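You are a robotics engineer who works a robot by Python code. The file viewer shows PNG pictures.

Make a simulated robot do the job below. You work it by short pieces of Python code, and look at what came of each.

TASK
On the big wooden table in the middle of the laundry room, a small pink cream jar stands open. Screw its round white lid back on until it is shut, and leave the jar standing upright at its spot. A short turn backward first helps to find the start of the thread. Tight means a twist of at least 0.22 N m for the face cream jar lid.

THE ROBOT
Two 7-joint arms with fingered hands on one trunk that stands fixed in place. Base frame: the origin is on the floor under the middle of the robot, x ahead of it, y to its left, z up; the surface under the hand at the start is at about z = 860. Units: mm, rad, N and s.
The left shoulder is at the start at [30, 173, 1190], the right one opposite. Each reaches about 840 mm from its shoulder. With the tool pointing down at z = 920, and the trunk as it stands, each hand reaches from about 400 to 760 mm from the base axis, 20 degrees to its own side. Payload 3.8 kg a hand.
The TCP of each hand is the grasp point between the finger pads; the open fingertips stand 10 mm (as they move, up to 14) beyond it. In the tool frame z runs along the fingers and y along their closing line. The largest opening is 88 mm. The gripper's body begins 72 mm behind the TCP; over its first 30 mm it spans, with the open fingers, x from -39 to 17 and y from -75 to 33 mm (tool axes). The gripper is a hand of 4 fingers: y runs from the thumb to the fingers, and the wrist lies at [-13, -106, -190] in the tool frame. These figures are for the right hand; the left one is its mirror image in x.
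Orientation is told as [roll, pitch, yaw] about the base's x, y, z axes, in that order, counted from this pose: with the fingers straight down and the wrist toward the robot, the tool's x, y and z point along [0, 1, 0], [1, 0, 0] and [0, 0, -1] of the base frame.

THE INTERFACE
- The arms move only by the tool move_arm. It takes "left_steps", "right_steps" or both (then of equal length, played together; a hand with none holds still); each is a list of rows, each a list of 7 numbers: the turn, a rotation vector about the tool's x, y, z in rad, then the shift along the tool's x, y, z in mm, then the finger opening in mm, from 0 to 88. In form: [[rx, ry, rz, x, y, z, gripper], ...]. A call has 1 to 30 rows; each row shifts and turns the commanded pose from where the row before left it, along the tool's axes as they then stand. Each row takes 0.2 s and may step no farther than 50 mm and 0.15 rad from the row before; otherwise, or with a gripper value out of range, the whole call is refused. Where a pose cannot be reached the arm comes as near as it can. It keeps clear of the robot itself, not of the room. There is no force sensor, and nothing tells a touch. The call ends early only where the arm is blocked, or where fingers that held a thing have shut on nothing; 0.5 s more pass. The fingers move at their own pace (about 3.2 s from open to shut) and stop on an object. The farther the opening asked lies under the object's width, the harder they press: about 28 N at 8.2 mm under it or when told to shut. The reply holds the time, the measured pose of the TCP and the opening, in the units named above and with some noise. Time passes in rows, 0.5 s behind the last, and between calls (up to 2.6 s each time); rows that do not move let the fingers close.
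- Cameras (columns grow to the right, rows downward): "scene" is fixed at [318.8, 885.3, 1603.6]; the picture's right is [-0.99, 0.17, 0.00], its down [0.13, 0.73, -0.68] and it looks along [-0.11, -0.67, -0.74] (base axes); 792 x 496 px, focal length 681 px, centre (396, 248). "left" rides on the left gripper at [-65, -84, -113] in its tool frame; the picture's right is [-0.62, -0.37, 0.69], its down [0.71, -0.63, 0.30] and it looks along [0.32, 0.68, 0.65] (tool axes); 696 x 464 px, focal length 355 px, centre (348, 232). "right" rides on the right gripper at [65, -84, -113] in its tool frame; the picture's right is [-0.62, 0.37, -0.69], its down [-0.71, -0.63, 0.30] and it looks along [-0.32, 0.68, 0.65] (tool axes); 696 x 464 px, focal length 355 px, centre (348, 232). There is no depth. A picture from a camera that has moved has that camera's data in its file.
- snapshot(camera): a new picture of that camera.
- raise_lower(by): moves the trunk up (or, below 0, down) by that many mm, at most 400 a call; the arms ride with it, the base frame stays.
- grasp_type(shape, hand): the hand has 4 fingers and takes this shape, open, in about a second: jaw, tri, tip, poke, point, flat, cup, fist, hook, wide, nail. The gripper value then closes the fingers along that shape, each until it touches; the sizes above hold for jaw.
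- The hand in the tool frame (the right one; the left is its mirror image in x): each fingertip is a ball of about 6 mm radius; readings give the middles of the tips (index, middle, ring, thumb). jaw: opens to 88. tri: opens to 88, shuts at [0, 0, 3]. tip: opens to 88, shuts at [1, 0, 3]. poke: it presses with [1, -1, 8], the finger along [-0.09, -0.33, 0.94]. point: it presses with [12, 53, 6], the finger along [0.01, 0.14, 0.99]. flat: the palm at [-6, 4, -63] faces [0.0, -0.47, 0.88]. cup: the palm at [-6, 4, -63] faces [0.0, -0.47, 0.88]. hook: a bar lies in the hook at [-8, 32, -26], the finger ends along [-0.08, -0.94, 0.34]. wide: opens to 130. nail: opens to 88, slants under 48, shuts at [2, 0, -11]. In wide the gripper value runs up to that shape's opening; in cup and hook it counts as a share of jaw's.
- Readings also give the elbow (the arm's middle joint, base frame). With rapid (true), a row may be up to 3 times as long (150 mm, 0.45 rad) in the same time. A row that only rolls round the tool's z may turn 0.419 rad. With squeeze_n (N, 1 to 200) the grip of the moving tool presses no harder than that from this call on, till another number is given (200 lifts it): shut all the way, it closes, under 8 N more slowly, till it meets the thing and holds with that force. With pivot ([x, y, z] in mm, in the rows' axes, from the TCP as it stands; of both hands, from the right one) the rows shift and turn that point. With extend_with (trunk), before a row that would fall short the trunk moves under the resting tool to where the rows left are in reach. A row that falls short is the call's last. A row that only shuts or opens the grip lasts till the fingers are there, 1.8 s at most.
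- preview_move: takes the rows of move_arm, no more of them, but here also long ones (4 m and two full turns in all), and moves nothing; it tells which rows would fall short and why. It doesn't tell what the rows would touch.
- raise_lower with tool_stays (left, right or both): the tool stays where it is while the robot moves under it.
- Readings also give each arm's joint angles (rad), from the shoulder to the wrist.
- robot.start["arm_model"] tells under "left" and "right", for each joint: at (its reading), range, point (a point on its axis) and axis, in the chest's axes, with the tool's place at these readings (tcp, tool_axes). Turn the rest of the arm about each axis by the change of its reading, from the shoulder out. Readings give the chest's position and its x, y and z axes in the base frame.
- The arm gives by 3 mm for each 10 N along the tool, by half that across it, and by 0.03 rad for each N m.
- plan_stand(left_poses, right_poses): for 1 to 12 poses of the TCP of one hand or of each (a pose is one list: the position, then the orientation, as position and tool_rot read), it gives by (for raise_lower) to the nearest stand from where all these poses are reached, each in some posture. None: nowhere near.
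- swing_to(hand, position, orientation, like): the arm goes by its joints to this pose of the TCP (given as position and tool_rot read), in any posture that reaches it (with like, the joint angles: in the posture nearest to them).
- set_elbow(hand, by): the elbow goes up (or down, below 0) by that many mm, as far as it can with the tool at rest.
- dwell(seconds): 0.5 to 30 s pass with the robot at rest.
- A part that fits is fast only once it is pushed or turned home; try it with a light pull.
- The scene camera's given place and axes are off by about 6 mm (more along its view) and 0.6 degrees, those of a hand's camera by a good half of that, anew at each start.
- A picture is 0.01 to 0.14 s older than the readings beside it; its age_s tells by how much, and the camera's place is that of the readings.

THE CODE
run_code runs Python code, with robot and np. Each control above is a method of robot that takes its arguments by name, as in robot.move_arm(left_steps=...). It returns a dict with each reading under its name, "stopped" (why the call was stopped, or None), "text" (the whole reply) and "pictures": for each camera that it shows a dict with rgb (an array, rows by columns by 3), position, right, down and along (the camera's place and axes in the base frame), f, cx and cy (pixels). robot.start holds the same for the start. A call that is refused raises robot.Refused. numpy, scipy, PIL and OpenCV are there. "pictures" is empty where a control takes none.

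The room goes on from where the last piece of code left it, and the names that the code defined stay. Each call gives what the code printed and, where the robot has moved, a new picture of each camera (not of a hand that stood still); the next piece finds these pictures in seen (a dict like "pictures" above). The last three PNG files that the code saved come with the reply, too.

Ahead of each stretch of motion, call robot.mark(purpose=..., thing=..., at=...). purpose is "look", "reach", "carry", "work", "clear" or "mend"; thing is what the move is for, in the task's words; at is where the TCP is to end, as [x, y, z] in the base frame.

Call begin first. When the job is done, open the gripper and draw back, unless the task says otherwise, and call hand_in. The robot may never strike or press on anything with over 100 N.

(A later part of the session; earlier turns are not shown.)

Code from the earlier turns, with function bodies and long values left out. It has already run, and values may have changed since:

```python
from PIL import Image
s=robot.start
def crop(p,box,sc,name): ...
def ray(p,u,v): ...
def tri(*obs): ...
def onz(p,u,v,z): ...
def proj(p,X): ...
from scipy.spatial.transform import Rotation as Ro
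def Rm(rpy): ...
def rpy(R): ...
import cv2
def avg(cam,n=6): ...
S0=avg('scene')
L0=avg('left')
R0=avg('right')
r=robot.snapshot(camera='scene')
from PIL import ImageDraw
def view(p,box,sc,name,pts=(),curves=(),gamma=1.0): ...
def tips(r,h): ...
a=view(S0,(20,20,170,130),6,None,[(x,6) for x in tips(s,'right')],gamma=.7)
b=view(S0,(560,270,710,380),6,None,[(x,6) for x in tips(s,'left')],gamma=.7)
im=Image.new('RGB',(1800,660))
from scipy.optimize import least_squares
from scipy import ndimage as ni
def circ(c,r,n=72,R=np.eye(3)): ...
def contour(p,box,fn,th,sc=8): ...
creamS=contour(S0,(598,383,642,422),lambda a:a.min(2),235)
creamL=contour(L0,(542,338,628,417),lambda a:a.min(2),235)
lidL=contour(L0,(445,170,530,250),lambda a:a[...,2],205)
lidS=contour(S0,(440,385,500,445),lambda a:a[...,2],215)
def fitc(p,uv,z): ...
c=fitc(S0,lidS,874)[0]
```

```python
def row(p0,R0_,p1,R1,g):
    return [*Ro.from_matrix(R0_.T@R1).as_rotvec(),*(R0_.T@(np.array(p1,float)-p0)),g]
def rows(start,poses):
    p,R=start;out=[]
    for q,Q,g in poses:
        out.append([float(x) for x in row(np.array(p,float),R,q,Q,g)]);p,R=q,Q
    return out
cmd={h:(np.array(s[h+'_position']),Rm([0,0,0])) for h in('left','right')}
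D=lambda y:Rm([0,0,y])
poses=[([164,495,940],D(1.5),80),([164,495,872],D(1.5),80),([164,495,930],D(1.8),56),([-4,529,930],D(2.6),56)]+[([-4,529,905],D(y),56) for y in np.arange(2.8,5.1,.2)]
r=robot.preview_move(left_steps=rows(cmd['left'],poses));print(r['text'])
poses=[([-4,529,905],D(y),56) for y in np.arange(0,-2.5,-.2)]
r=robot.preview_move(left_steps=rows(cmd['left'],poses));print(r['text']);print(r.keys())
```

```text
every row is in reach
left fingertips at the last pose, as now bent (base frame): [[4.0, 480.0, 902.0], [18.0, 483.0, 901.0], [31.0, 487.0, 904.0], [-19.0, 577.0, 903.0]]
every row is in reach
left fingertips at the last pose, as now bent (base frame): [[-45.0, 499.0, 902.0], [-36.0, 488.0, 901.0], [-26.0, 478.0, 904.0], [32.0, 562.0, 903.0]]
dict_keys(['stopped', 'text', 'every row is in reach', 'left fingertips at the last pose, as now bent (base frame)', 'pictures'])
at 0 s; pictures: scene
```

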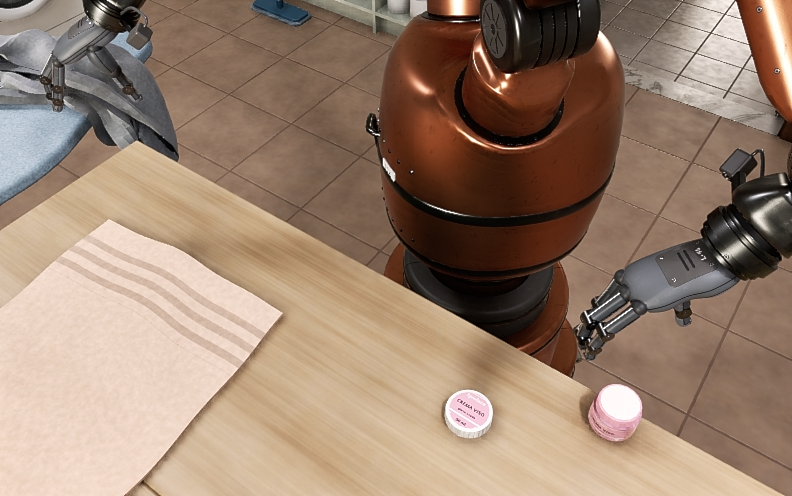

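```python
AM=s['arm_model'];CH=np.array([0,0,1190.])
def fk(h,q,full=False):
    m=AM[h];R=np.eye(3);t=np.zeros(3);P=[];A=[]
    for i in range(7):
        a=np.array(m['axis'][i]);a/=np.linalg.norm(a);p=np.array(m['point'][i])
        P.append(R@p+t+CH);A.append(R@a)
        Ri=Ro.from_rotvec(a*(q[i]-m['at'][i])).as_matrix()
        t=R@(p-Ri@p)+t;R=R@Ri
    X=R@np.array(m['tcp'])+t+CH;Q=R@np.array(m['tool_axes']).T
    return (X,Q,np.array(P),np.array(A)) if full else (X,Q)
def ik(h,q,X,Q,it=40,w=.02):
    q=np.array(q,float);rg=np.array(AM[h]['range']);mid=rg.mean(1);hw=(rg[:,1]-rg[:,0])/2
    for k in range(it):
        x,R,P,A=fk(h,q,True)
        e=np.r_[(X-x)/300,Ro.from_matrix(Q@R.T).as_rotvec()]
        J=np.r_[np.cross(A,x-P).T/300,A.T]
        Jp=J.T@np.linalg.inv(J@J.T+1e-4*np.eye(6))
        u=(q-mid)/hw
        dq=Jp@e+(np.eye(7)-Jp@J)@(-w*u**5)*(k<it-5)
        q=np.clip(q+dq*min(1,.3/max(1e-9,abs(dq).max())),rg[:,0],rg[:,1])
    return q,np.linalg.norm(e)
np.set_printoptions(precision=3,suppress=True,linewidth=170)
for ys in (np.arange(0,5.1,.3),np.arange(0,-2.5,-.3)):
    q=s['left_joint angles']
    for y in ys:
        q,e=ik('left',q,np.array([-4,529,905]),D(y))
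        P=fk('left',q,True)[2]
        print(round(y,2),q,round(e,4),P[3].round(),P[5].round())
```

```text
0.0 [ 1.818  0.556 -0.133  1.958  1.081  0.936 -2.859] 0.0 [ -24.  442. 1364.] [-110.  542. 1095.]
0.3 [ 1.814  0.526 -0.163  2.077  1.361  0.877 -2.873] 0.0 [ -22.  437. 1372.] [-109.  510. 1095.]
0.6 [ 1.748  0.503 -0.237  2.198  1.683  0.856 -2.904] 0.0 [ -11.  435. 1378.] [ -99.  480. 1095.]
0.9 [ 1.61   0.493 -0.358  2.31   2.021  0.874 -2.907] 0.0 [  10.  436. 1380.] [ -80.  454. 1095.]
1.2 [ 1.41   0.504 -0.508  2.403  2.348  0.9   -2.84 ] 0.0 [  42.  437. 1379.] [ -54.  435. 1095.]
1.5 [ 1.16   0.542 -0.678  2.464  2.648  0.89  -2.686] 0.0 [  85.  435. 1374.] [ -24.  424. 1095.]
1.8 [ 0.78   0.705 -0.993  2.484  2.82   0.83  -2.292] 0.0 [ 168.  421. 1348.] [   8.  423. 1095.]
2.1 [ 0.506  0.949 -1.233  2.459  2.767  0.664 -1.704] 0.0 [ 249.  384. 1303.] [  39.  431. 1095.]
2.4 [ 0.419  0.983 -1.263  2.394  2.657  0.385 -1.286] 0.0 [ 267.  365. 1301.] [  66.  448. 1095.]
2.7 [ 0.446  0.872 -1.169  2.299  2.488  0.055 -0.917] 0.0 [ 247.  372. 1327.] [  86.  472. 1095.]
3.0 [ 0.628  0.685 -0.907  2.185  2.41  -0.305 -0.679] 0.0 [ 192.  397. 1360.] [  99.  502. 1095.]
3.3 [ 0.881  0.589 -0.61   2.064  2.49  -0.586 -0.568] 0.0 [ 144.  419. 1369.] [ 103.  533. 1095.]
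3.6 [ 1.097  0.572 -0.388  1.945  2.619 -0.788 -0.476] 0.0 [ 110.  435. 1365.] [  97.  565. 1095.]
3.9 [ 1.299  0.581 -0.197  1.837  2.731 -0.946 -0.354] 0.0 [  79.  447. 1357.] [  82.  593. 1095.]
4.2 [ 1.529  0.603  0.031  1.747  2.798 -1.07  -0.179] 0.0 [  40.  456. 1348.] [  59.  615. 1095.]
4.5 [ 1.789  0.646  0.305  1.683  2.82  -1.155  0.045] 0.0 [  -8.  459. 1338.] [  31.  630. 1095.]
4.8 [ 2.025  0.709  0.559  1.651  2.831 -1.187  0.284] 0.0 [ -56.  455. 1327.] [  -1.  636. 1095.]
0.0 [ 1.818  0.556 -0.133  1.958  1.081  0.936 -2.859] 0.0 [ -24.  442. 1364.] [-110.  542. 1095.]
-0.3 [ 1.787  0.587 -0.124  1.847  0.845  1.01  -2.88 ] 0.0 [ -19.  448. 1355.] [-101.  572. 1095.]
-0.6 [ 1.772  0.612 -0.076  1.755  0.614  1.068 -2.915] 0.0 [ -16.  453. 1347.] [ -84.  599. 1095.]
-0.9 [ 1.77   0.63   0.005  1.688  0.379  1.109 -2.956] 0.0 [ -13.  457. 1342.] [ -60.  620. 1095.]
-1.2 [ 1.81   0.645  0.154  1.652  0.11   1.135 -2.975] 0.0 [ -18.  458. 1338.] [ -31.  632. 1095.]
-1.5 [ 1.873  0.663  0.34   1.651 -0.179  1.161 -2.981] 0.0 [ -26.  458. 1335.] [   1.  636. 1095.]
-1.8 [ 1.94   0.687  0.527  1.685 -0.466  1.198 -2.991] 0.0 [ -36.  458. 1331.] [  32.  629. 1095.]
-2.1 [ 2.018  0.724  0.721  1.751 -0.755  1.252 -3.002] 0.0004 [ -50.  457. 1325.] [  60.  614. 1095.]
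-2.4 [ 2.124  0.799  0.943  1.842 -1.058  1.353 -3.002] 0.0142 [ -75.  456. 1311.] [  83.  591. 1095.]
at 0 s; pictures: none, as the robot has not moved
```

```python
from scipy.interpolate import CubicSpline,PchipInterpolator
def ease(n,a=.3):
    t=(np.arange(n)+.5)/n
    v=np.minimum(1,np.minimum(t,1-t)/a)
    return np.cumsum(v)/v.sum()
LOG=[]
def go(left=None,right=None,show=True,**kw):
    args={}
    for h,P in(('left',left),('right',right)):
        if P is not None: args[h+'_steps']=rows(cmd[h],P)
    r=robot.move_arm(**args,**kw)
    for h,P in(('left',left),('right',right)):
        if P is not None:
            cmd[h]=(np.array(P[-1][0],float),P[-1][1])
            if show: print(h,'cmd',cmd[h][0],rpy(cmd[h][1]),'| got',r[h+'_position'],r[h+'_tool_rot'],r[h+'_opening'],'\n  q',r[h+'_joint angles'],'\n  tips',r[h+'_fingertips'])
    if r['stopped']: print('STOPPED',r['stopped'],r['text'])
    LOG.append(r)
    return r
robot.mark(purpose='reach',thing='round white lid',at=[164,495,872])
r=robot.grasp_type(shape='tri',hand='left');print(r['text'])
p0=cmd['left'][0];p1=np.array([118,513,1010.])
r1=go(left=[(p0+(p1-p0)*u,D(1.2*u),88-6*u) for u in ease(11,.25)])
print(r1['text'])
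L1=avg('left',4);S1=avg('scene',4)
```

```text
time_s: 0.9
left_position: [38.8, 545.0, 1081.9]
left_tool_rot: [0.0, 0.0, 0.002]
left_opening: 86.1
left_shape: tri
left_fingertips: [[-7.0, 49.6, 2.6], [7.1, 50.2, 3.2], [21.5, -6.9, -41.8], [-0.3, -50.3, 0.3]]
left_joint angles: [1.744, 0.103, -0.122, 1.962, 0.827, 1.127, -2.374]
left_elbow: [13.9, 344.4, 1467.1]
right_position: [583.1, 73.0, 1069.9]
right_tool_rot: [0.0, 0.001, 0.001]
right_opening: 88.0
right_shape: jaw
right_fingertips: [[5.0, 49.1, 2.6], [-9.4, 49.6, 2.6], [-22.8, 50.0, -0.2], [0.7, -50.1, 0.4]]
right_joint angles: [-0.497, 0.904, 0.002, 1.457, -1.138, 0.621, 1.293]
right_elbow: [272.9, -106.7, 1394.2]
trunk travel left (down, up): [-197.0, 393.0]
chest position: [-0.1, -0.3, 1189.4]
chest axes: [[1.0, 0.0, -0.0002], [0.0, 1.0, -0.0002], [0.0002, 0.0002, 1.0]]
left cmd [ 118.  513. 1010.] [0.  0.  1.2] | got [111.8, 513.3, 1012.4] [-0.001, 0.002, 1.134] 79.3 
  q [1.517, -0.007, 0.059, 2.543, 2.69, 0.391, -3.011] 
  tips [[-7.2, 46.5, 3.2], [7.6, 46.7, 2.5], [20.9, -5.9, -45.1], [0.1, -47.8, 2.0]]
time_s: 3.4
left_position: [111.8, 513.3, 1012.4]
left_tool_rot: [-0.001, 0.002, 1.134]
left_opening: 79.3
left_shape: tri
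left_fingertips: [[-7.2, 46.5, 3.2], [7.6, 46.7, 2.5], [20.9, -5.9, -45.1], [0.1, -47.8, 2.0]]
left_joint angles: [1.517, -0.007, 0.059, 2.543, 2.69, 0.391, -3.011]
left_elbow: [33.3, 316.6, 1484.4]
left hand out of reach, approached as far as the arm can: row 10 (row 10: joint 4, 7 at its end (1 is at the shoulder); short by 4.0 mm and 0.035 rad)
right_position: [583.2, 73.1, 1069.6]
right_tool_rot: [0.0, 0.001, 0.001]
right_opening: 88.0
right_shape: jaw
right_fingertips: [[5.0, 49.1, 2.6], [-9.4, 49.6, 2.6], [-22.8, 50.0, -0.2], [0.7, -50.1, 0.4]]
right_joint angles: [-0.497, 0.906, 0.0, 1.457, -1.138, 0.621, 1.292]
right_elbow: [273.1, -106.3, 1396.0]
left joints allow a turn about the tool's z of: [0.0, 0.0]
trunk travel left (down, up): [-197.0, 393.0]
chest position: [-0.2, -0.4, 1189.4]
chest axes: [[1.0, 0.0, -0.0001], [0.0, 1.0, -0.0001], [0.0001, 0.0001, 1.0]]
at 3 s; pictures: scene, left
```

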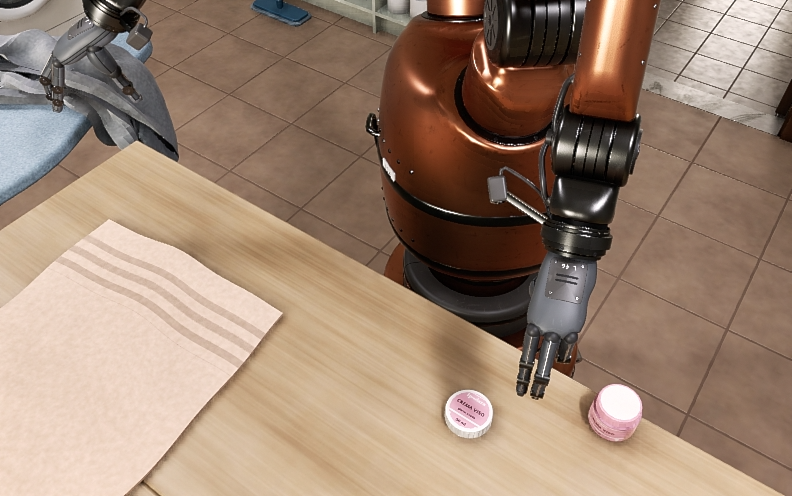

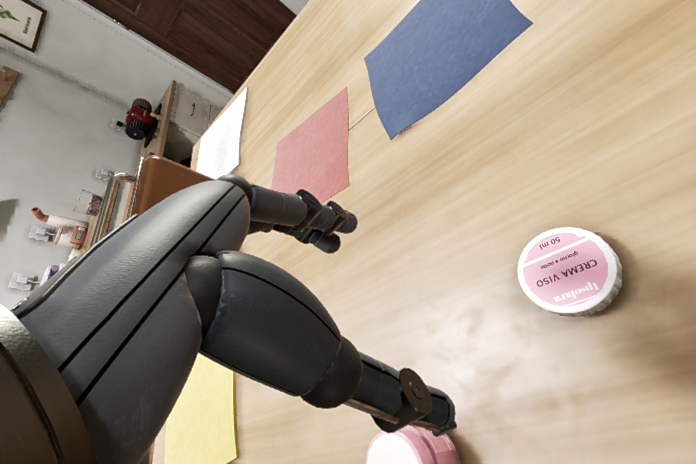

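```python
print(robot.preview_move(left_steps=[[0,0,0,0,0,0,80]])['text']);print(tips(r1,'left'))
cmd['left']=(np.array(r1['left_position']),Rm(r1['left_tool_rot']))
def pv(left=None,right=None):
    a={h+'_steps':rows(cmd[h],P) for h,P in(('left',left),('right',right)) if P is not None}
    print(robot.preview_move(**a)['text'])
p0=cmd['left'][0];p1=np.array([164,494,910.])
for yy in(1.8,2.4):
  for e in(1,1.5,2):
    print(yy,e);pv(left=[(p0+(p1-p0)*u,D(1.134+(yy-1.134)*u**e),80) for u in ease(14,.25)])
lidL1=contour(L1,(505,215,635,325),lambda a:a[...,2],212)
for z in(865,870,875,880): print(z,fitc(L0,lidL,z),fitc(L1,lidL1,z))
view(L1,(505,215,635,325),8,'a.png',curves=[circ([*fitc(L1,lidL1,872)[0][:2],872],fitc(L1,lidL1,872)[0][2])])
```

```text
every row is in reach
left fingertips at the last pose, as now bent (base frame): [[139.0, 554.0, 1011.0], [126.0, 560.0, 1010.0], [91.0, 518.0, 1059.0], [92.0, 471.0, 1012.0]]
[[ 137.995  552.381 1009.114]
 [ 124.67   558.825 1009.799]
 [  90.364  516.896 1057.491]
 [  91.488  470.026 1010.496]]
1.8 1
left hand would fall short: row 5 (row 5: joint 4, 5 at its end (1 is at the shoulder); short by 12.0 mm and 0.07 rad; another posture of the arm reaches the last pose; with extend_with the robot looks for a place from which the rows are in reach)
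left fingertips at the last pose, as now bent (base frame): [[161.0, 543.0, 908.0], [147.0, 539.0, 908.0], [146.0, 485.0, 957.0], [176.0, 448.0, 909.0]]
1.8 1.5
every row is in reach
left fingertips at the last pose, as now bent (base frame): [[161.0, 543.0, 908.0], [147.0, 539.0, 908.0], [146.0, 485.0, 957.0], [176.0, 448.0, 909.0]]
1.8 2
every row is in reach
left fingertips at the last pose, as now bent (base frame): [[161.0, 543.0, 908.0], [147.0, 540.0, 908.0], [146.0, 485.0, 957.0], [176.0, 449.0, 909.0]]
2.4 1
left hand would fall short: row 4 (row 4: joint 4, 5 at its end (1 is at the shoulder); short by 11.0 mm and 0.122 rad; another posture of the arm reaches the last pose; with extend_with the robot looks for a place from which the rows are in reach)
left fingertips at the last pose, as now bent (base frame): [[135.0, 532.0, 908.0], [125.0, 522.0, 908.0], [155.0, 475.0, 957.0], [200.0, 463.0, 909.0]]
2.4 1.5
left hand would fall short: row 5 (row 5: joint 4, 5 at its end (1 is at the shoulder); short by 6.0 mm and 0.052 rad; another posture of the arm reaches the last pose; with extend_with the robot looks for a place from which the rows are in reach)
left fingertips at the last pose, as now bent (base frame): [[135.0, 532.0, 908.0], [126.0, 522.0, 908.0], [155.0, 476.0, 957.0], [200.0, 463.0, 909.0]]
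2.4 2
every row is in reach
left fingertips at the last pose, as now bent (base frame): [[135.0, 532.0, 908.0], [125.0, 522.0, 908.0], [155.0, 475.0, 957.0], [200.0, 463.0, 909.0]]
865 (array([169.88, 493.77,  28.78]), 0.11) (array([170.6 , 495.89,  28.81]), 0.13)
870 (array([166.58, 493.55,  28.34]), 0.11) (array([169.94, 494.23,  28.26]), 0.13)
875 (array([163.29, 493.32,  27.9 ]), 0.11) (array([169.28, 492.58,  27.7 ]), 0.13)
880 (array([159.99, 493.1 ,  27.46]), 0.11) (array([168.62, 490.92,  27.15]), 0.12)
at 3 s; pictures: scene, a.png
```

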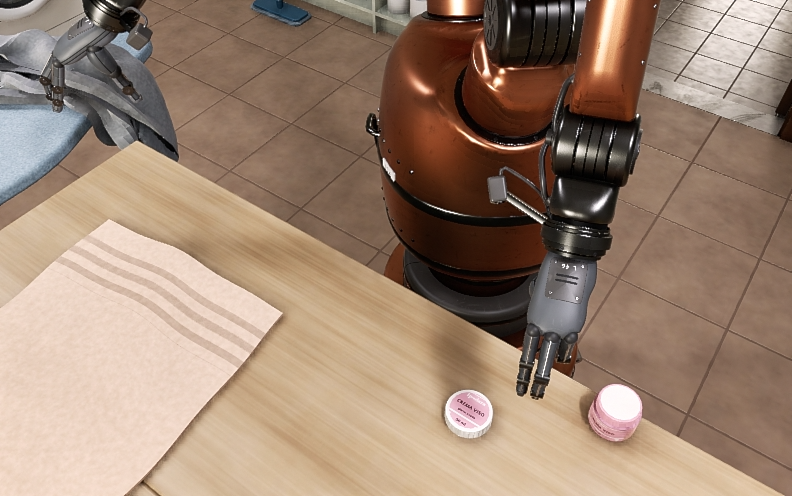

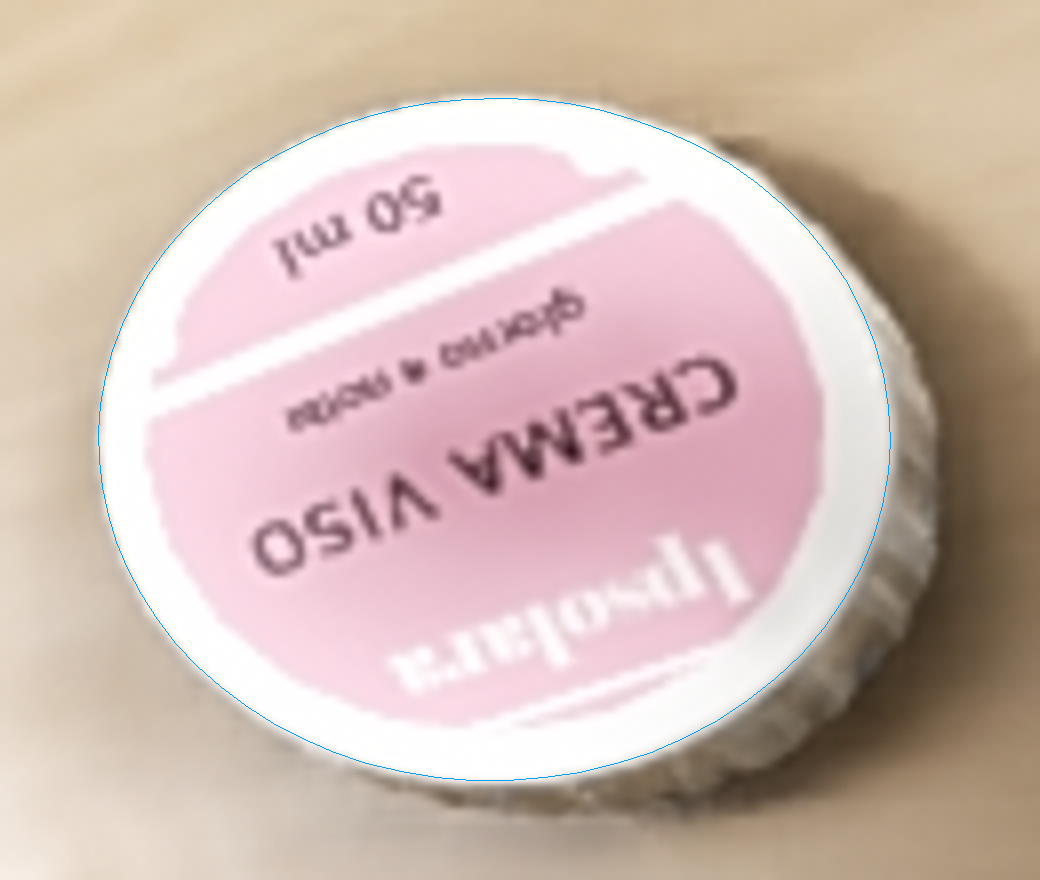

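```python
p0=cmd['left'][0];p1=np.array([167,494,908.])
P=[(p0+(p1-p0)*u,D(1.134+(2.3-1.134)*u**2),80) for u in ease(16,.3)]
R_=np.array(rows(cmd['left'],P));print(np.linalg.norm(R_[:,:3],axis=1).max())
t=robot.preview_move(left_steps=R_.tolist())['text'];print(t)
if t.startswith('every') and np.linalg.norm(R_[:,:3],axis=1).max()<.15:
    r2=go(left=P);L2=avg('left',4);S2=avg('scene',4);print(tips(r2,'left'))
else:
    P=[(p0+(p1-p0)*u,D(1.134+(2.3-1.134)*u**2),80) for u in ease(18,.3)]
    t=robot.preview_move(left_steps=rows(cmd['left'],P))['text'];print(t)
    if t.startswith('every'):
        r2=go(left=P);L2=avg('left',4);S2=avg('scene',4);print(tips(r2,'left'))
```

```text
0.15789365127623997
every row is in reach
left fingertips at the last pose, as now bent (base frame): [[142.0, 535.0, 906.0], [131.0, 526.0, 906.0], [156.0, 477.0, 955.0], [200.0, 459.0, 907.0]]
every row is in reach
left fingertips at the last pose, as now bent (base frame): [[141.0, 535.0, 906.0], [131.0, 525.0, 906.0], [156.0, 477.0, 955.0], [200.0, 459.0, 907.0]]
left cmd [167. 494. 908.] [0.  0.  2.3] | got [168.5, 495.5, 907.9] [-0.005, -0.003, 2.3] 79.1 
  q [-0.052, 1.002, -1.185, 2.295, 2.88, -0.035, -1.234] 
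  tips [[-7.8, 46.8, 2.9], [7.5, 46.3, 2.5], [20.9, -5.9, -45.1], [0.6, -47.1, 1.4]]
[[143.14  535.612 905.179]
 [132.063 525.043 905.501]
 [156.768 476.924 952.877]
 [199.436 459.985 906.356]]
at 8 s; pictures: scene, left
```

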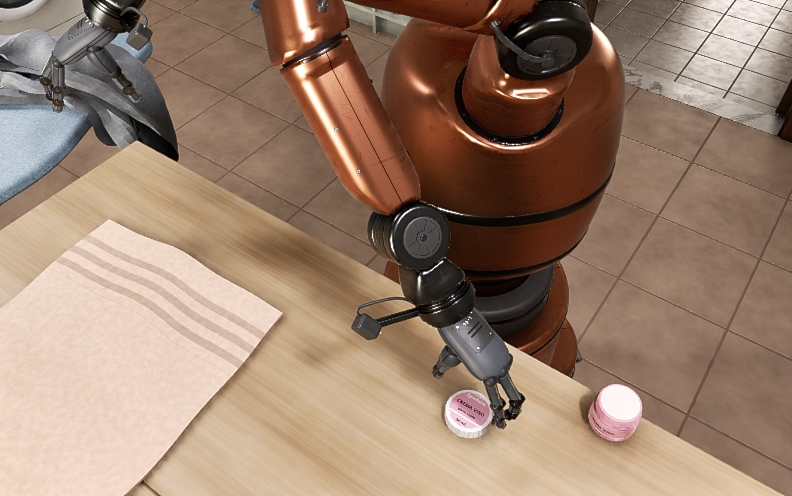

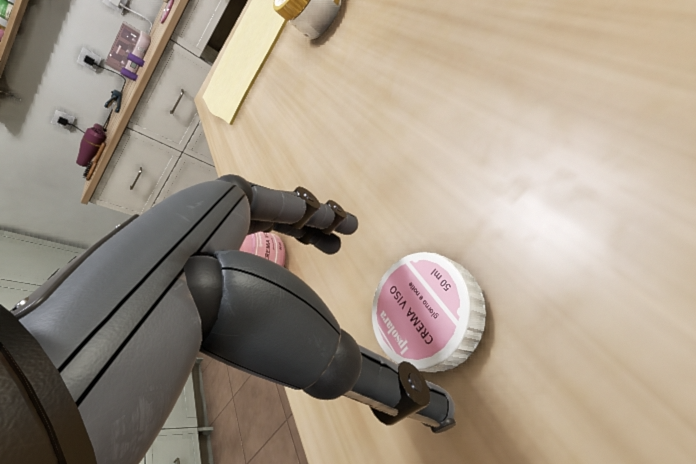

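```python
view(L2,(360,240,500,385),8,'a.png')
view(L0,(220,0,696,464),3,'b.png')
view(L1,(150,0,560,464),3,'c.png')
print(L2['position'],L2['along'],L2['right'],L2['down'])
for r,p in((s,L0),(r1,L1),(r2,L2)):
    R=Rm(r['left_tool_rot']);print(R.T@(p['position']-r['left_position']),R.T@p['right'],R.T@p['down'],R.T@p['along'])
```

```text
[ 273.1  474.1 1021. ] [-0.697  0.296 -0.653] [ 0.708  0.143 -0.691] [-0.112 -0.944 -0.31 ]
[ -65.83   -85.032 -110.7  ] [-0.619 -0.37   0.693] [ 0.716 -0.629  0.304] [0.323 0.684 0.654]
[ -66.048  -83.776 -112.367] [-0.62  -0.369  0.693] [ 0.715 -0.63   0.304] [0.324 0.684 0.654]
[ -64.308  -85.311 -113.036] [-0.62  -0.367  0.693] [ 0.714 -0.631  0.304] [0.326 0.683 0.653]
at 8 s; pictures: a.png, b.png, c.png
```

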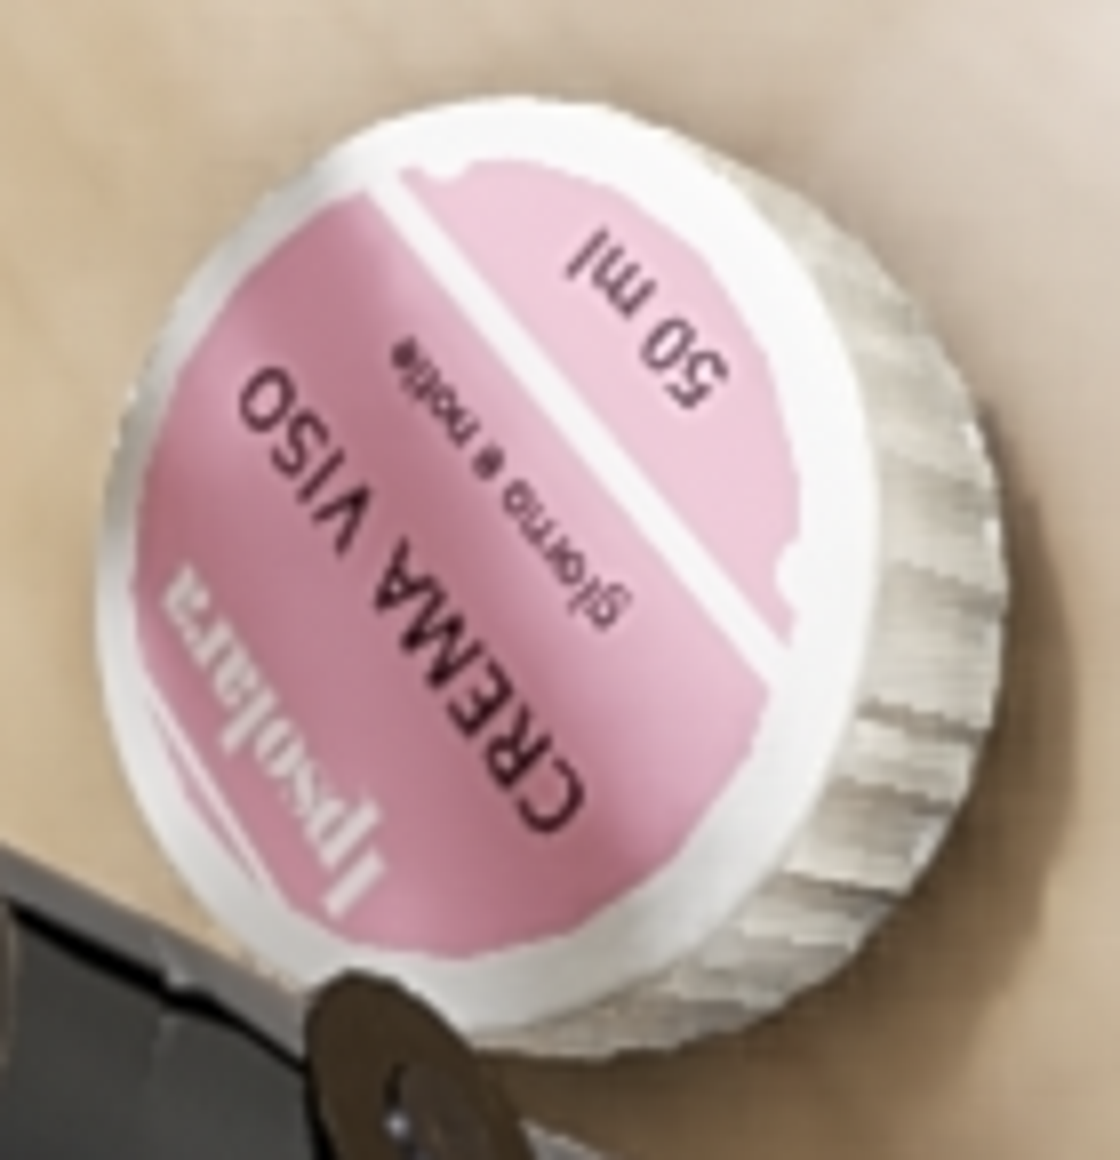

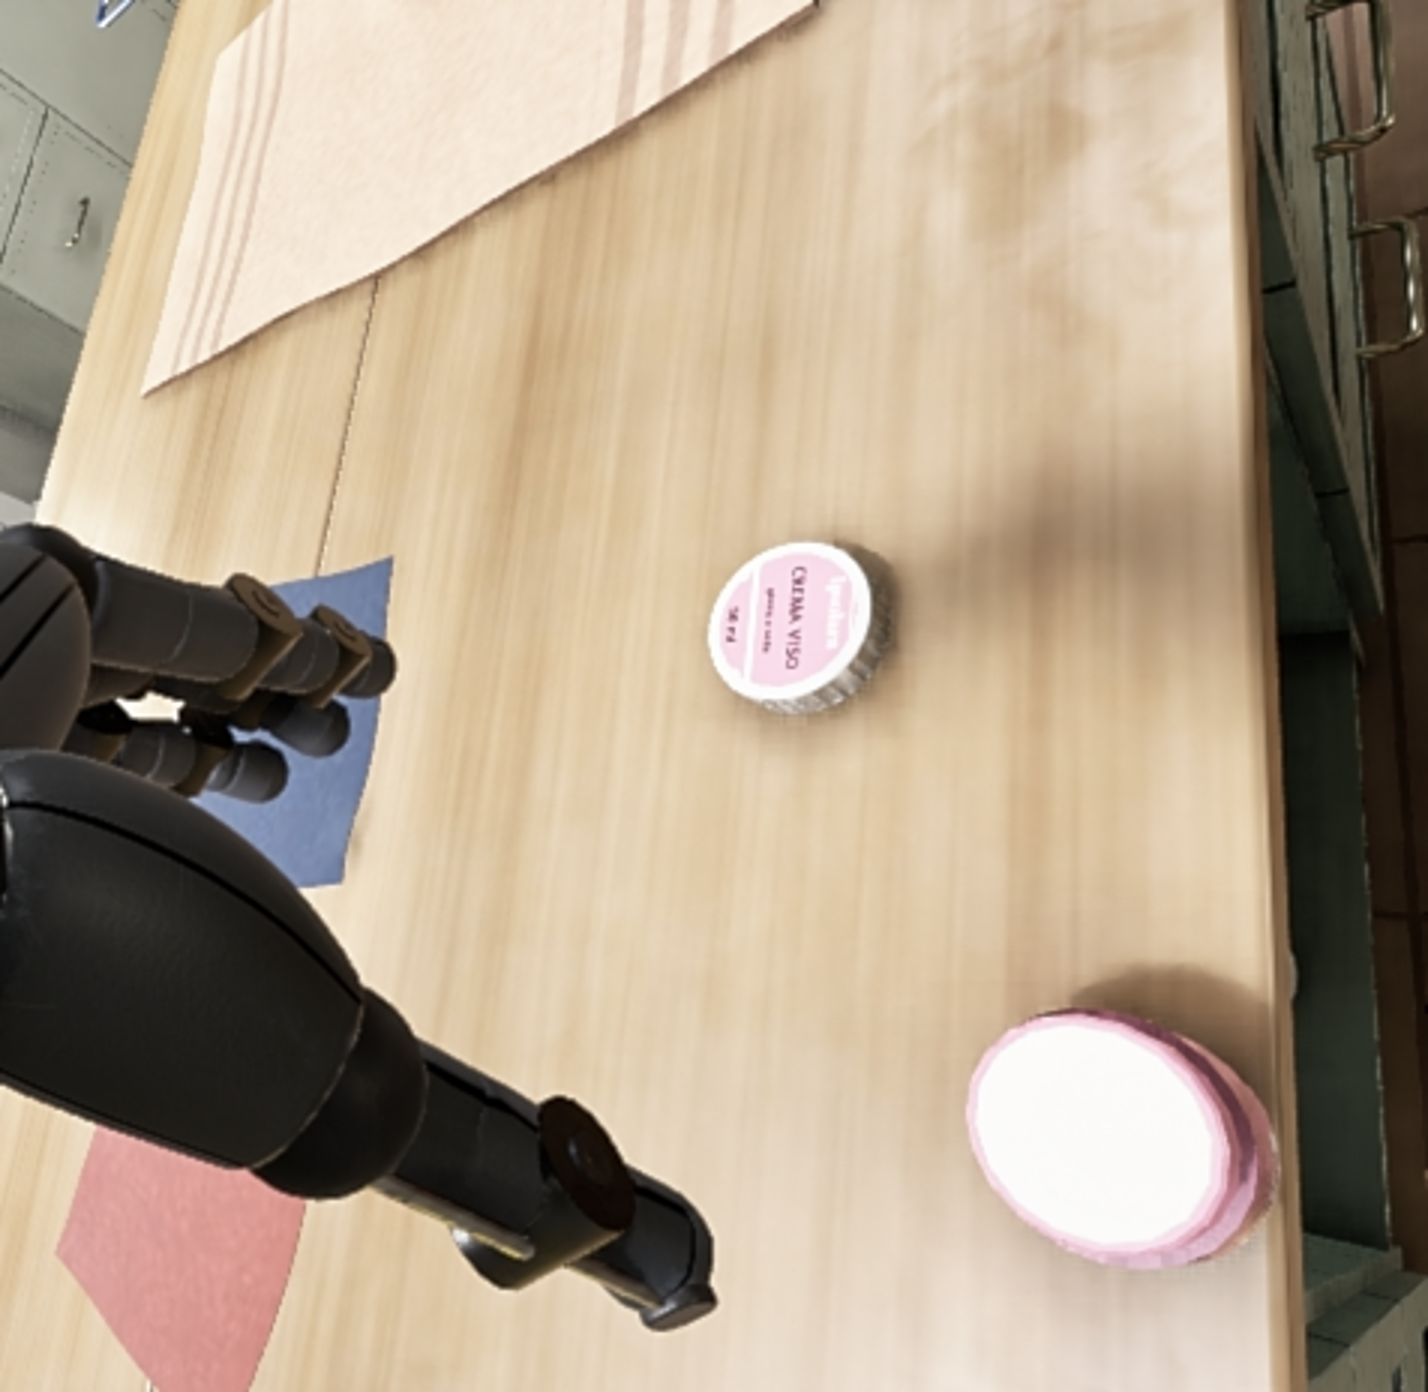

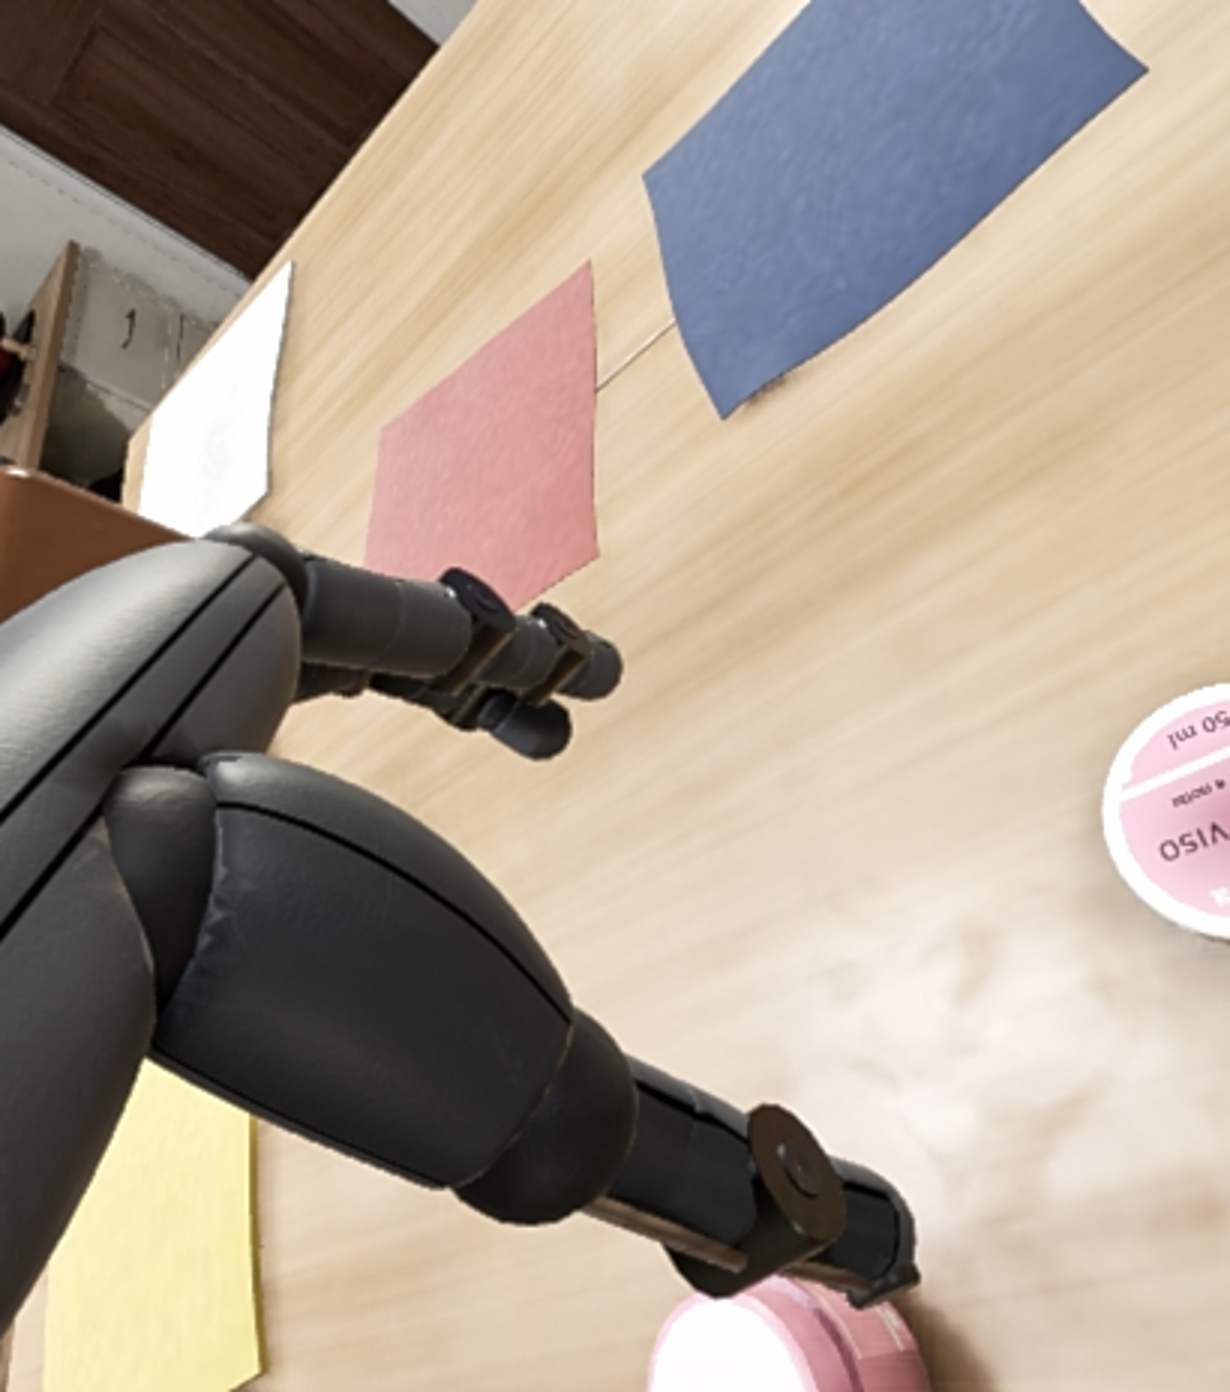

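```python
def CR(p):
    M=np.c_[p['right'],p['down'],p['along']];u,_,v=np.linalg.svd(M);return u@v
MR={'left':np.array(AM['left']['tool_axes'])@CR(L0),'right':np.array(AM['right']['tool_axes'])@CR(R0)}
MT={'left':np.array([-65.2,-83.7,-112.6]),'right':np.array([65.2,-83.7,-112.6])}
def toolpose(p,h):
    R=CR(p)@MR[h].T;return p['position']-R@MT[h],R
for p,h in((L0,'left'),(L1,'left'),(L2,'left'),(R0,'right')):
    a,b=toolpose(p,h);print(a,rpy(b))
def corr(p,d):
    R=CR(p);q=dict(p);q['position']=p['position']+R@d[3:6]
    R=R@Ro.from_rotvec(d[:3]).as_matrix();q['right'],q['down'],q['along']=R.T;return q
def px(o,sc,pts): return np.array(pts,float)/sc+o
# label features: O centre, C centre, stripe left end (near O), stripe right end, 0 of 50
lab={'L0':px((445,170),12,[(468,612),(497,252),(328,228),(286,680),(228,432)]),
     'L1':px((505,215),8,[(277,547),(711,382),(150,402),(662,190),(386,212)]),
     'L2':px((360,240),8,[(268,399),(548,800),(383,179),(780,668),(668,343)]),
     'S0':px((430,375),12,[(632,478),(343,307),(234,412),(590,618),(352,553)])}
top={'L0':lidL,'L1':lidL1,'S0':lidS,'L2':px((360,240),8,[(520,95),(400,122),(300,188),(200,300),(130,420),(97,560),(105,690),(160,835),(250,945),(500,1030),(640,990),(770,860),(850,700),(878,520),(850,350),(780,215),(650,118)])}
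bot={'L2':px((360,240),8,[(975,420),(1003,530),(1003,650),(970,780),(910,870),(850,950),(740,1020),(620,1057)]),
     'S0':px((430,375),12,[(480,768),(340,730),(230,640),(620,735),(710,650)]),
     'L0':px((445,170),12,[(480,818),(650,775),(780,670),(878,470)])}
pts={'b1':{'L0':px((220,0),3,(393,556)),'L1':px((150,0),3,(1149,69))},
     'b2':{'L0':px((220,0),3,(342,883)),'L1':px((150,0),3,(724,420))},
     'r1':{'L0':px((220,0),3,(55,1251)),'L1':px((150,0),3,(381,428))},
     't1':{'L0':px((220,0),3,(817,3)),'S0':np.array((283,313.3))},
     't2':{'S0':np.array((109,219)),'R0':np.array((185,299))}}
def edgepts(p,a,b,n=12,w=4,fn=lambda a:a.mean(2)):
    g=fn(np.asarray(p['rgb'],float));a=np.array(a,float);b=np.array(b,float)
    d=(b-a)/np.linalg.norm(b-a);nn=np.array([-d[1],d[0]]);out=[]
    t=np.arange(-w,w+.01,.1)
    for u in np.linspace(0,1,n):
        c=a+(b-a)*u
        pr=np.mean([ni.map_coordinates(g,((c+k*d+t[:,None]*nn)-.5)[:,::-1].T,order=3,mode='nearest') for k in range(-3,4)],0)
        out.append(c+nn*t[np.argmax(abs(np.gradient(ni.gaussian_filter1d(pr,4))))])
    return np.array(out)
edge={'S0':np.r_[edgepts(S0,(150,149),(370,269),8),edgepts(S0,(660,428),(770,488),4)],
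      'L0':edgepts(L0,(633,15),(655,455),10,5),
      'L2':np.r_[edgepts(L2,(197,108),(213,162),4),edgepts(L2,(287,395),(307,458),4)]}
im=Image.new('RGB',(792+696*2,496))
x0=0
for k,p in(('S0',S0),('L0',L0),('L2',L2)):
    a=Image.fromarray(p['rgb'].astype(np.uint8));d=ImageDraw.Draw(a)
    for u,v in edge[k]: d.ellipse([u-1.5,v-1.5,u+.5,v+.5],fill=(255,0,0))
    im.paste(a,(x0,0));x0+=a.width
im.save('a.png')
PIC={'L0':L0,'L1':L1,'L2':L2,'S0':S0,'R0':R0}
def onzs(p,uv,z):
    uv=np.atleast_2d(uv)
    d=p['along']+np.outer((uv[:,0]-p['cx'])/p['f'],p['right'])+np.outer((uv[:,1]-p['cy'])/p['f'],p['down'])
    return p['position']+d*((z-p['position'][2])/d[:,2])[:,None]
def cres(p,uv,c,r):
    P=onzs(p,uv,c[2]);v=P-c;v/=np.linalg.norm(v,axis=1)[:,None]
    a=proj(p,c+v*r);t=proj(p,c+v*r+.01*np.cross([0,0,1],v))-a;t/=np.linalg.norm(t,axis=1)[:,None]
    e=uv-a;return e[:,0]*t[:,1]-e[:,1]*t[:,0]
class Par:
    def __init__(s,**k): s.k={a:np.atleast_1d(np.array(b,float)) for a,b in k.items()}
    def x(s): return np.concatenate([v.ravel() for v in s.k.values()])
    def un(s,x):
        o={};i=0
        for a,v in s.k.items(): o[a]=x[i:i+v.size].reshape(v.shape);i+=v.size
        return o
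def solve(par,f,show=None):
    r=least_squares(lambda x:f(par.un(x)),par.x(),x_scale='jac',loss='soft_l1',f_scale=2)
    sd=par.un(np.sqrt(np.diag(np.linalg.pinv(r.jac.T@r.jac))));o=par.un(r.x)
    for k in (show if show is not None else o): print(k,o[k],'+-',sd[k])
    print('cost',r.cost,len(r.fun));return o
cream={'L0':creamL,'S0':creamS}
def res(o):
    C={k:corr(p,o[k[0]]) for k,p in PIC.items()};E=[]
    E+=[o['L']/np.r_[[.005]*3,[3]*3],o['R']/np.r_[[.005]*3,[3]*3],o['S']/np.r_[[.009]*3,5,5,8]]
    zt=o['zt'][0]
    for k,uv in lab.items(): E.append(((proj(C[k],np.c_[o['lab'],np.full(5,o['lid'][2])])-uv)/.5).ravel())
    for k,uv in top.items(): E.append(cres(C[k],uv,o['lid'],o['rl'][0])/(.5*np.sqrt(len(uv)/6)))
    for k,uv in bot.items(): E.append(cres(C[k],uv,np.r_[o['lid'][:2],zt],o['rl'][0]+.3)/.8)
    for k,uv in cream.items(): E.append(cres(C[k],uv,o['jar'],o['rc'][0])/(.3*np.sqrt(len(uv)/6)))
    for i,(n,ob) in enumerate(pts.items()):
        for k,uv in ob.items(): E.append((proj(C[k],o['pts'][i])-uv)/.6)
        E.append([(o['pts'][i,2]-zt-2)/1.5])
    a,dd=o['edge'];n=np.array([np.cos(a),np.sin(a),0]);t=np.array([-n[1],n[0],0])
    for k,uv in edge.items():
        P=onzs(C[k],uv,zt-1);Q=P-np.outer(P@n-dd,n);A=proj(C[k],Q);T=proj(C[k],Q+t)-A;T/=np.linalg.norm(T,axis=1)[:,None]
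        e=uv-A;E.append((e[:,0]*T[:,1]-e[:,1]*T[:,0])/1.5)
    return np.concatenate(E)
par=Par(L=np.zeros(6),R=np.zeros(6),S=np.zeros(6),zt=857,lid=[167,494,872],rl=28,jar=[-3,529,900],rc=22.3,lab=onzs(L2,lab['L2'],872)[:,:2],
        pts=[onzs(PIC[list(ob)[0]],list(ob.values())[0],860)[0] for ob in pts.values()],edge=[.78,345])
O=solve(par,res,['L','R','S','zt','lid','rl','jar','rc','edge'])
```

```text
[  37.611  544.223 1080.021] [ 0. -0. -0.]
[ 112.557  512.936 1012.223] [-0.001  0.001  1.134]
[168.767 493.63  908.445] [-0.005 -0.004  2.301]
[ 583.423   73.634 1069.897] [ 0. -0. -0.]
L [ 0.001 -0.01   0.012  1.348 -0.52   2.687] +- [0.002 0.002 0.003 2.091 1.238 1.948]
R [ 0.003  0.004  0.     4.252 -2.783  2.17 ] +- [0.005 0.005 0.005 3.271 2.68  3.188]
S [-0.002  0.002 -0.007 -7.89  -1.458  3.169] +- [0.004 0.005 0.003 3.942 3.783 3.013]
zt [855.316] +- [3.151]
lid [168.03  496.656 871.28 ] +- [0.347 0.394 3.108]
rl [28.068] +- [0.141]
jar [ -0.509 531.191 902.561] +- [0.555 0.476 3.064]
rc [22.092] +- [0.091]
edge [  0.792 347.551] +- [0.004 1.444]
cost 726.94444787368 352
at 8 s; pictures: none, as the robot has not moved
```

```python
e=res(O);print(e.round(1))
view(corr(L0,O['L']),(260,170,480,460),4,'b.png',[(toolpose(L0,'left')[0]+toolpose(L0,'left')[1]@x,6) for x in np.array([[-5,49.3,2.3],[9,50,3],[23,50,0],[0,-50.3,.5]])],gamma=.6)
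a=view(corr(S0,O['S']),(20,20,170,130),5,None,[(x,6) for x in tips(s,'right')],gamma=.7)
def tipsc(r,p,h):
    a,b=toolpose(p,h);return a+np.array(r[h+'_fingertips'])@b.T
b=view(corr(S0,O['S']),(560,270,710,380),5,None,[(x,6) for x in tipsc(s,L0,'left')],gamma=.7)
c=view(corr(S1,O['S']),(480,310,630,420),5,None,[(x,6) for x in tipsc(r1,L1,'left')],gamma=.7)
d=view(corr(S2,O['S']),(400,340,550,450),5,None,[(x,6) for x in tipsc(r2,L2,'left')],gamma=.7)
im=Image.new('RGB',(1500,1100));im.paste(a,(0,0));im.paste(b,(750,0));im.paste(c,(0,550));im.paste(d,(750,550));im.save('c.png')
```

```text
[  0.1  -2.    2.5   0.4  -0.2   0.9   0.5   0.8   0.1   1.4  -0.9   0.7  -0.2   0.3  -0.7  -1.6  -0.3   0.4   0.2   0.9   0.2  -0.8  -6.5  75.2   6.4 -74.    0.5   1.2
   0.7   1.3  -0.1   1.1   1.6   1.1  -1.   -0.3  -0.4   0.7   1.1  -0.2   1.1  -0.2   1.9   2.2  -0.5  -1.7   0.8   0.5  -0.2   1.1   0.7   0.6  58.6  35.1 -59.7 -35.2
  -0.7   0.5   0.1   0.2   0.2   0.1   0.2   0.2   0.2   0.2   0.1   0.1   0.1   0.1   0.1   0.4   0.3   0.1   0.1  -0.2  -0.3  -0.6  -0.   -0.2  -0.8  -0.4  -0.3  -0.3
  -0.6  -0.3  -0.4  -0.3  -0.3  -0.2  -0.   -0.1  -0.1  -0.2  -0.2  -0.2   0.1  -0.    0.2   0.2   0.4   0.1   0.5   0.2   0.2   0.3   0.3   0.2   0.3   0.3   0.1   0.1
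   0.    0.   -0.1  -0.3   0.    0.2   0.1   0.1   0.2   0.1   0.2   0.3   0.4   0.6   0.8   0.7   0.6   0.4   0.5   0.4   0.1   0.2  -0.2  -0.2   0.2   0.1   0.3   0.2
   0.1  -0.    0.1   0.1   0.2   0.2   0.2   0.2   0.2   0.    0.2  -0.   -0.1   0.    0.1  -0.   -0.3  -0.6  -0.9   0.   -0.3  -1.7  -0.2   0.1   0.    0.2   0.   -0.2
  -0.    0.2   0.1   0.1  -0.2   0.   -0.1  -0.1  -0.    0.1   0.    0.1   0.2  -0.3   1.    2.5   2.7   0.9  -0.2  -0.3   0.1   0.2  -0.9  -1.9  -0.4  -0.4  -0.8  -1.4
  -2.3  -1.6   0.9   0.5   0.4   0.3   1.8   0.4   0.1  -1.9  -0.1   0.6   0.6  -0.5  -0.6  -0.2  -0.2  -0.3  -1.9  -0.3   0.2  -0.    0.3   0.3   0.2   0.    0.2   0.2
  -0.1   0.1   0.    0.2   0.2  -0.    0.3  -0.2   0.1   0.3  -0.6   0.3   0.3  -0.6   0.5   0.    0.4   0.1  -0.    0.3  -0.3   0.3   0.3  -0.2   0.2   0.1  -0.    0.3
  -0.3   0.3   0.4  -0.3  -0.7   0.3  -0.6   0.1   0.    0.1  -0.1   0.   -0.2  -0.1  -0.1  -0.5  -0.3  -0.4  -0.3  -0.1  -0.3  -0.1  -0.4  -0.3  -0.2  -0.5   0.   -0.1
  -0.1   0.1   0.2   0.3  -0.3   0.1  -0.1  -0.2  -0.2  -0.4  -0.2  -0.6  -0.2  -0.2  -0.7  -0.   -0.7   0.7  -0.2  -0.4  -0.3  -0.2   0.3  -0.3  -0.4  -0.1  -0.4   0.2
   0.5   0.4  -0.4   0.5   0.   -0.1   0.    0.2   0.    0.5   0.2   0.2  -0.2   0.2   0.2  -0.1  -0.1  -0.2  -0.3  -0.3  -0.4  -0.5  -0.7  -0.8  -0.9  -1.   -0.   -0.3
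  -0.7   1.7   1.4   1.1   0.7   0.3   0.   -0.5   0.3   0.1   0.1   0.2  -0.4  -0.5  -0.6  -0.5]
at 8 s; pictures: b.png, c.png
```

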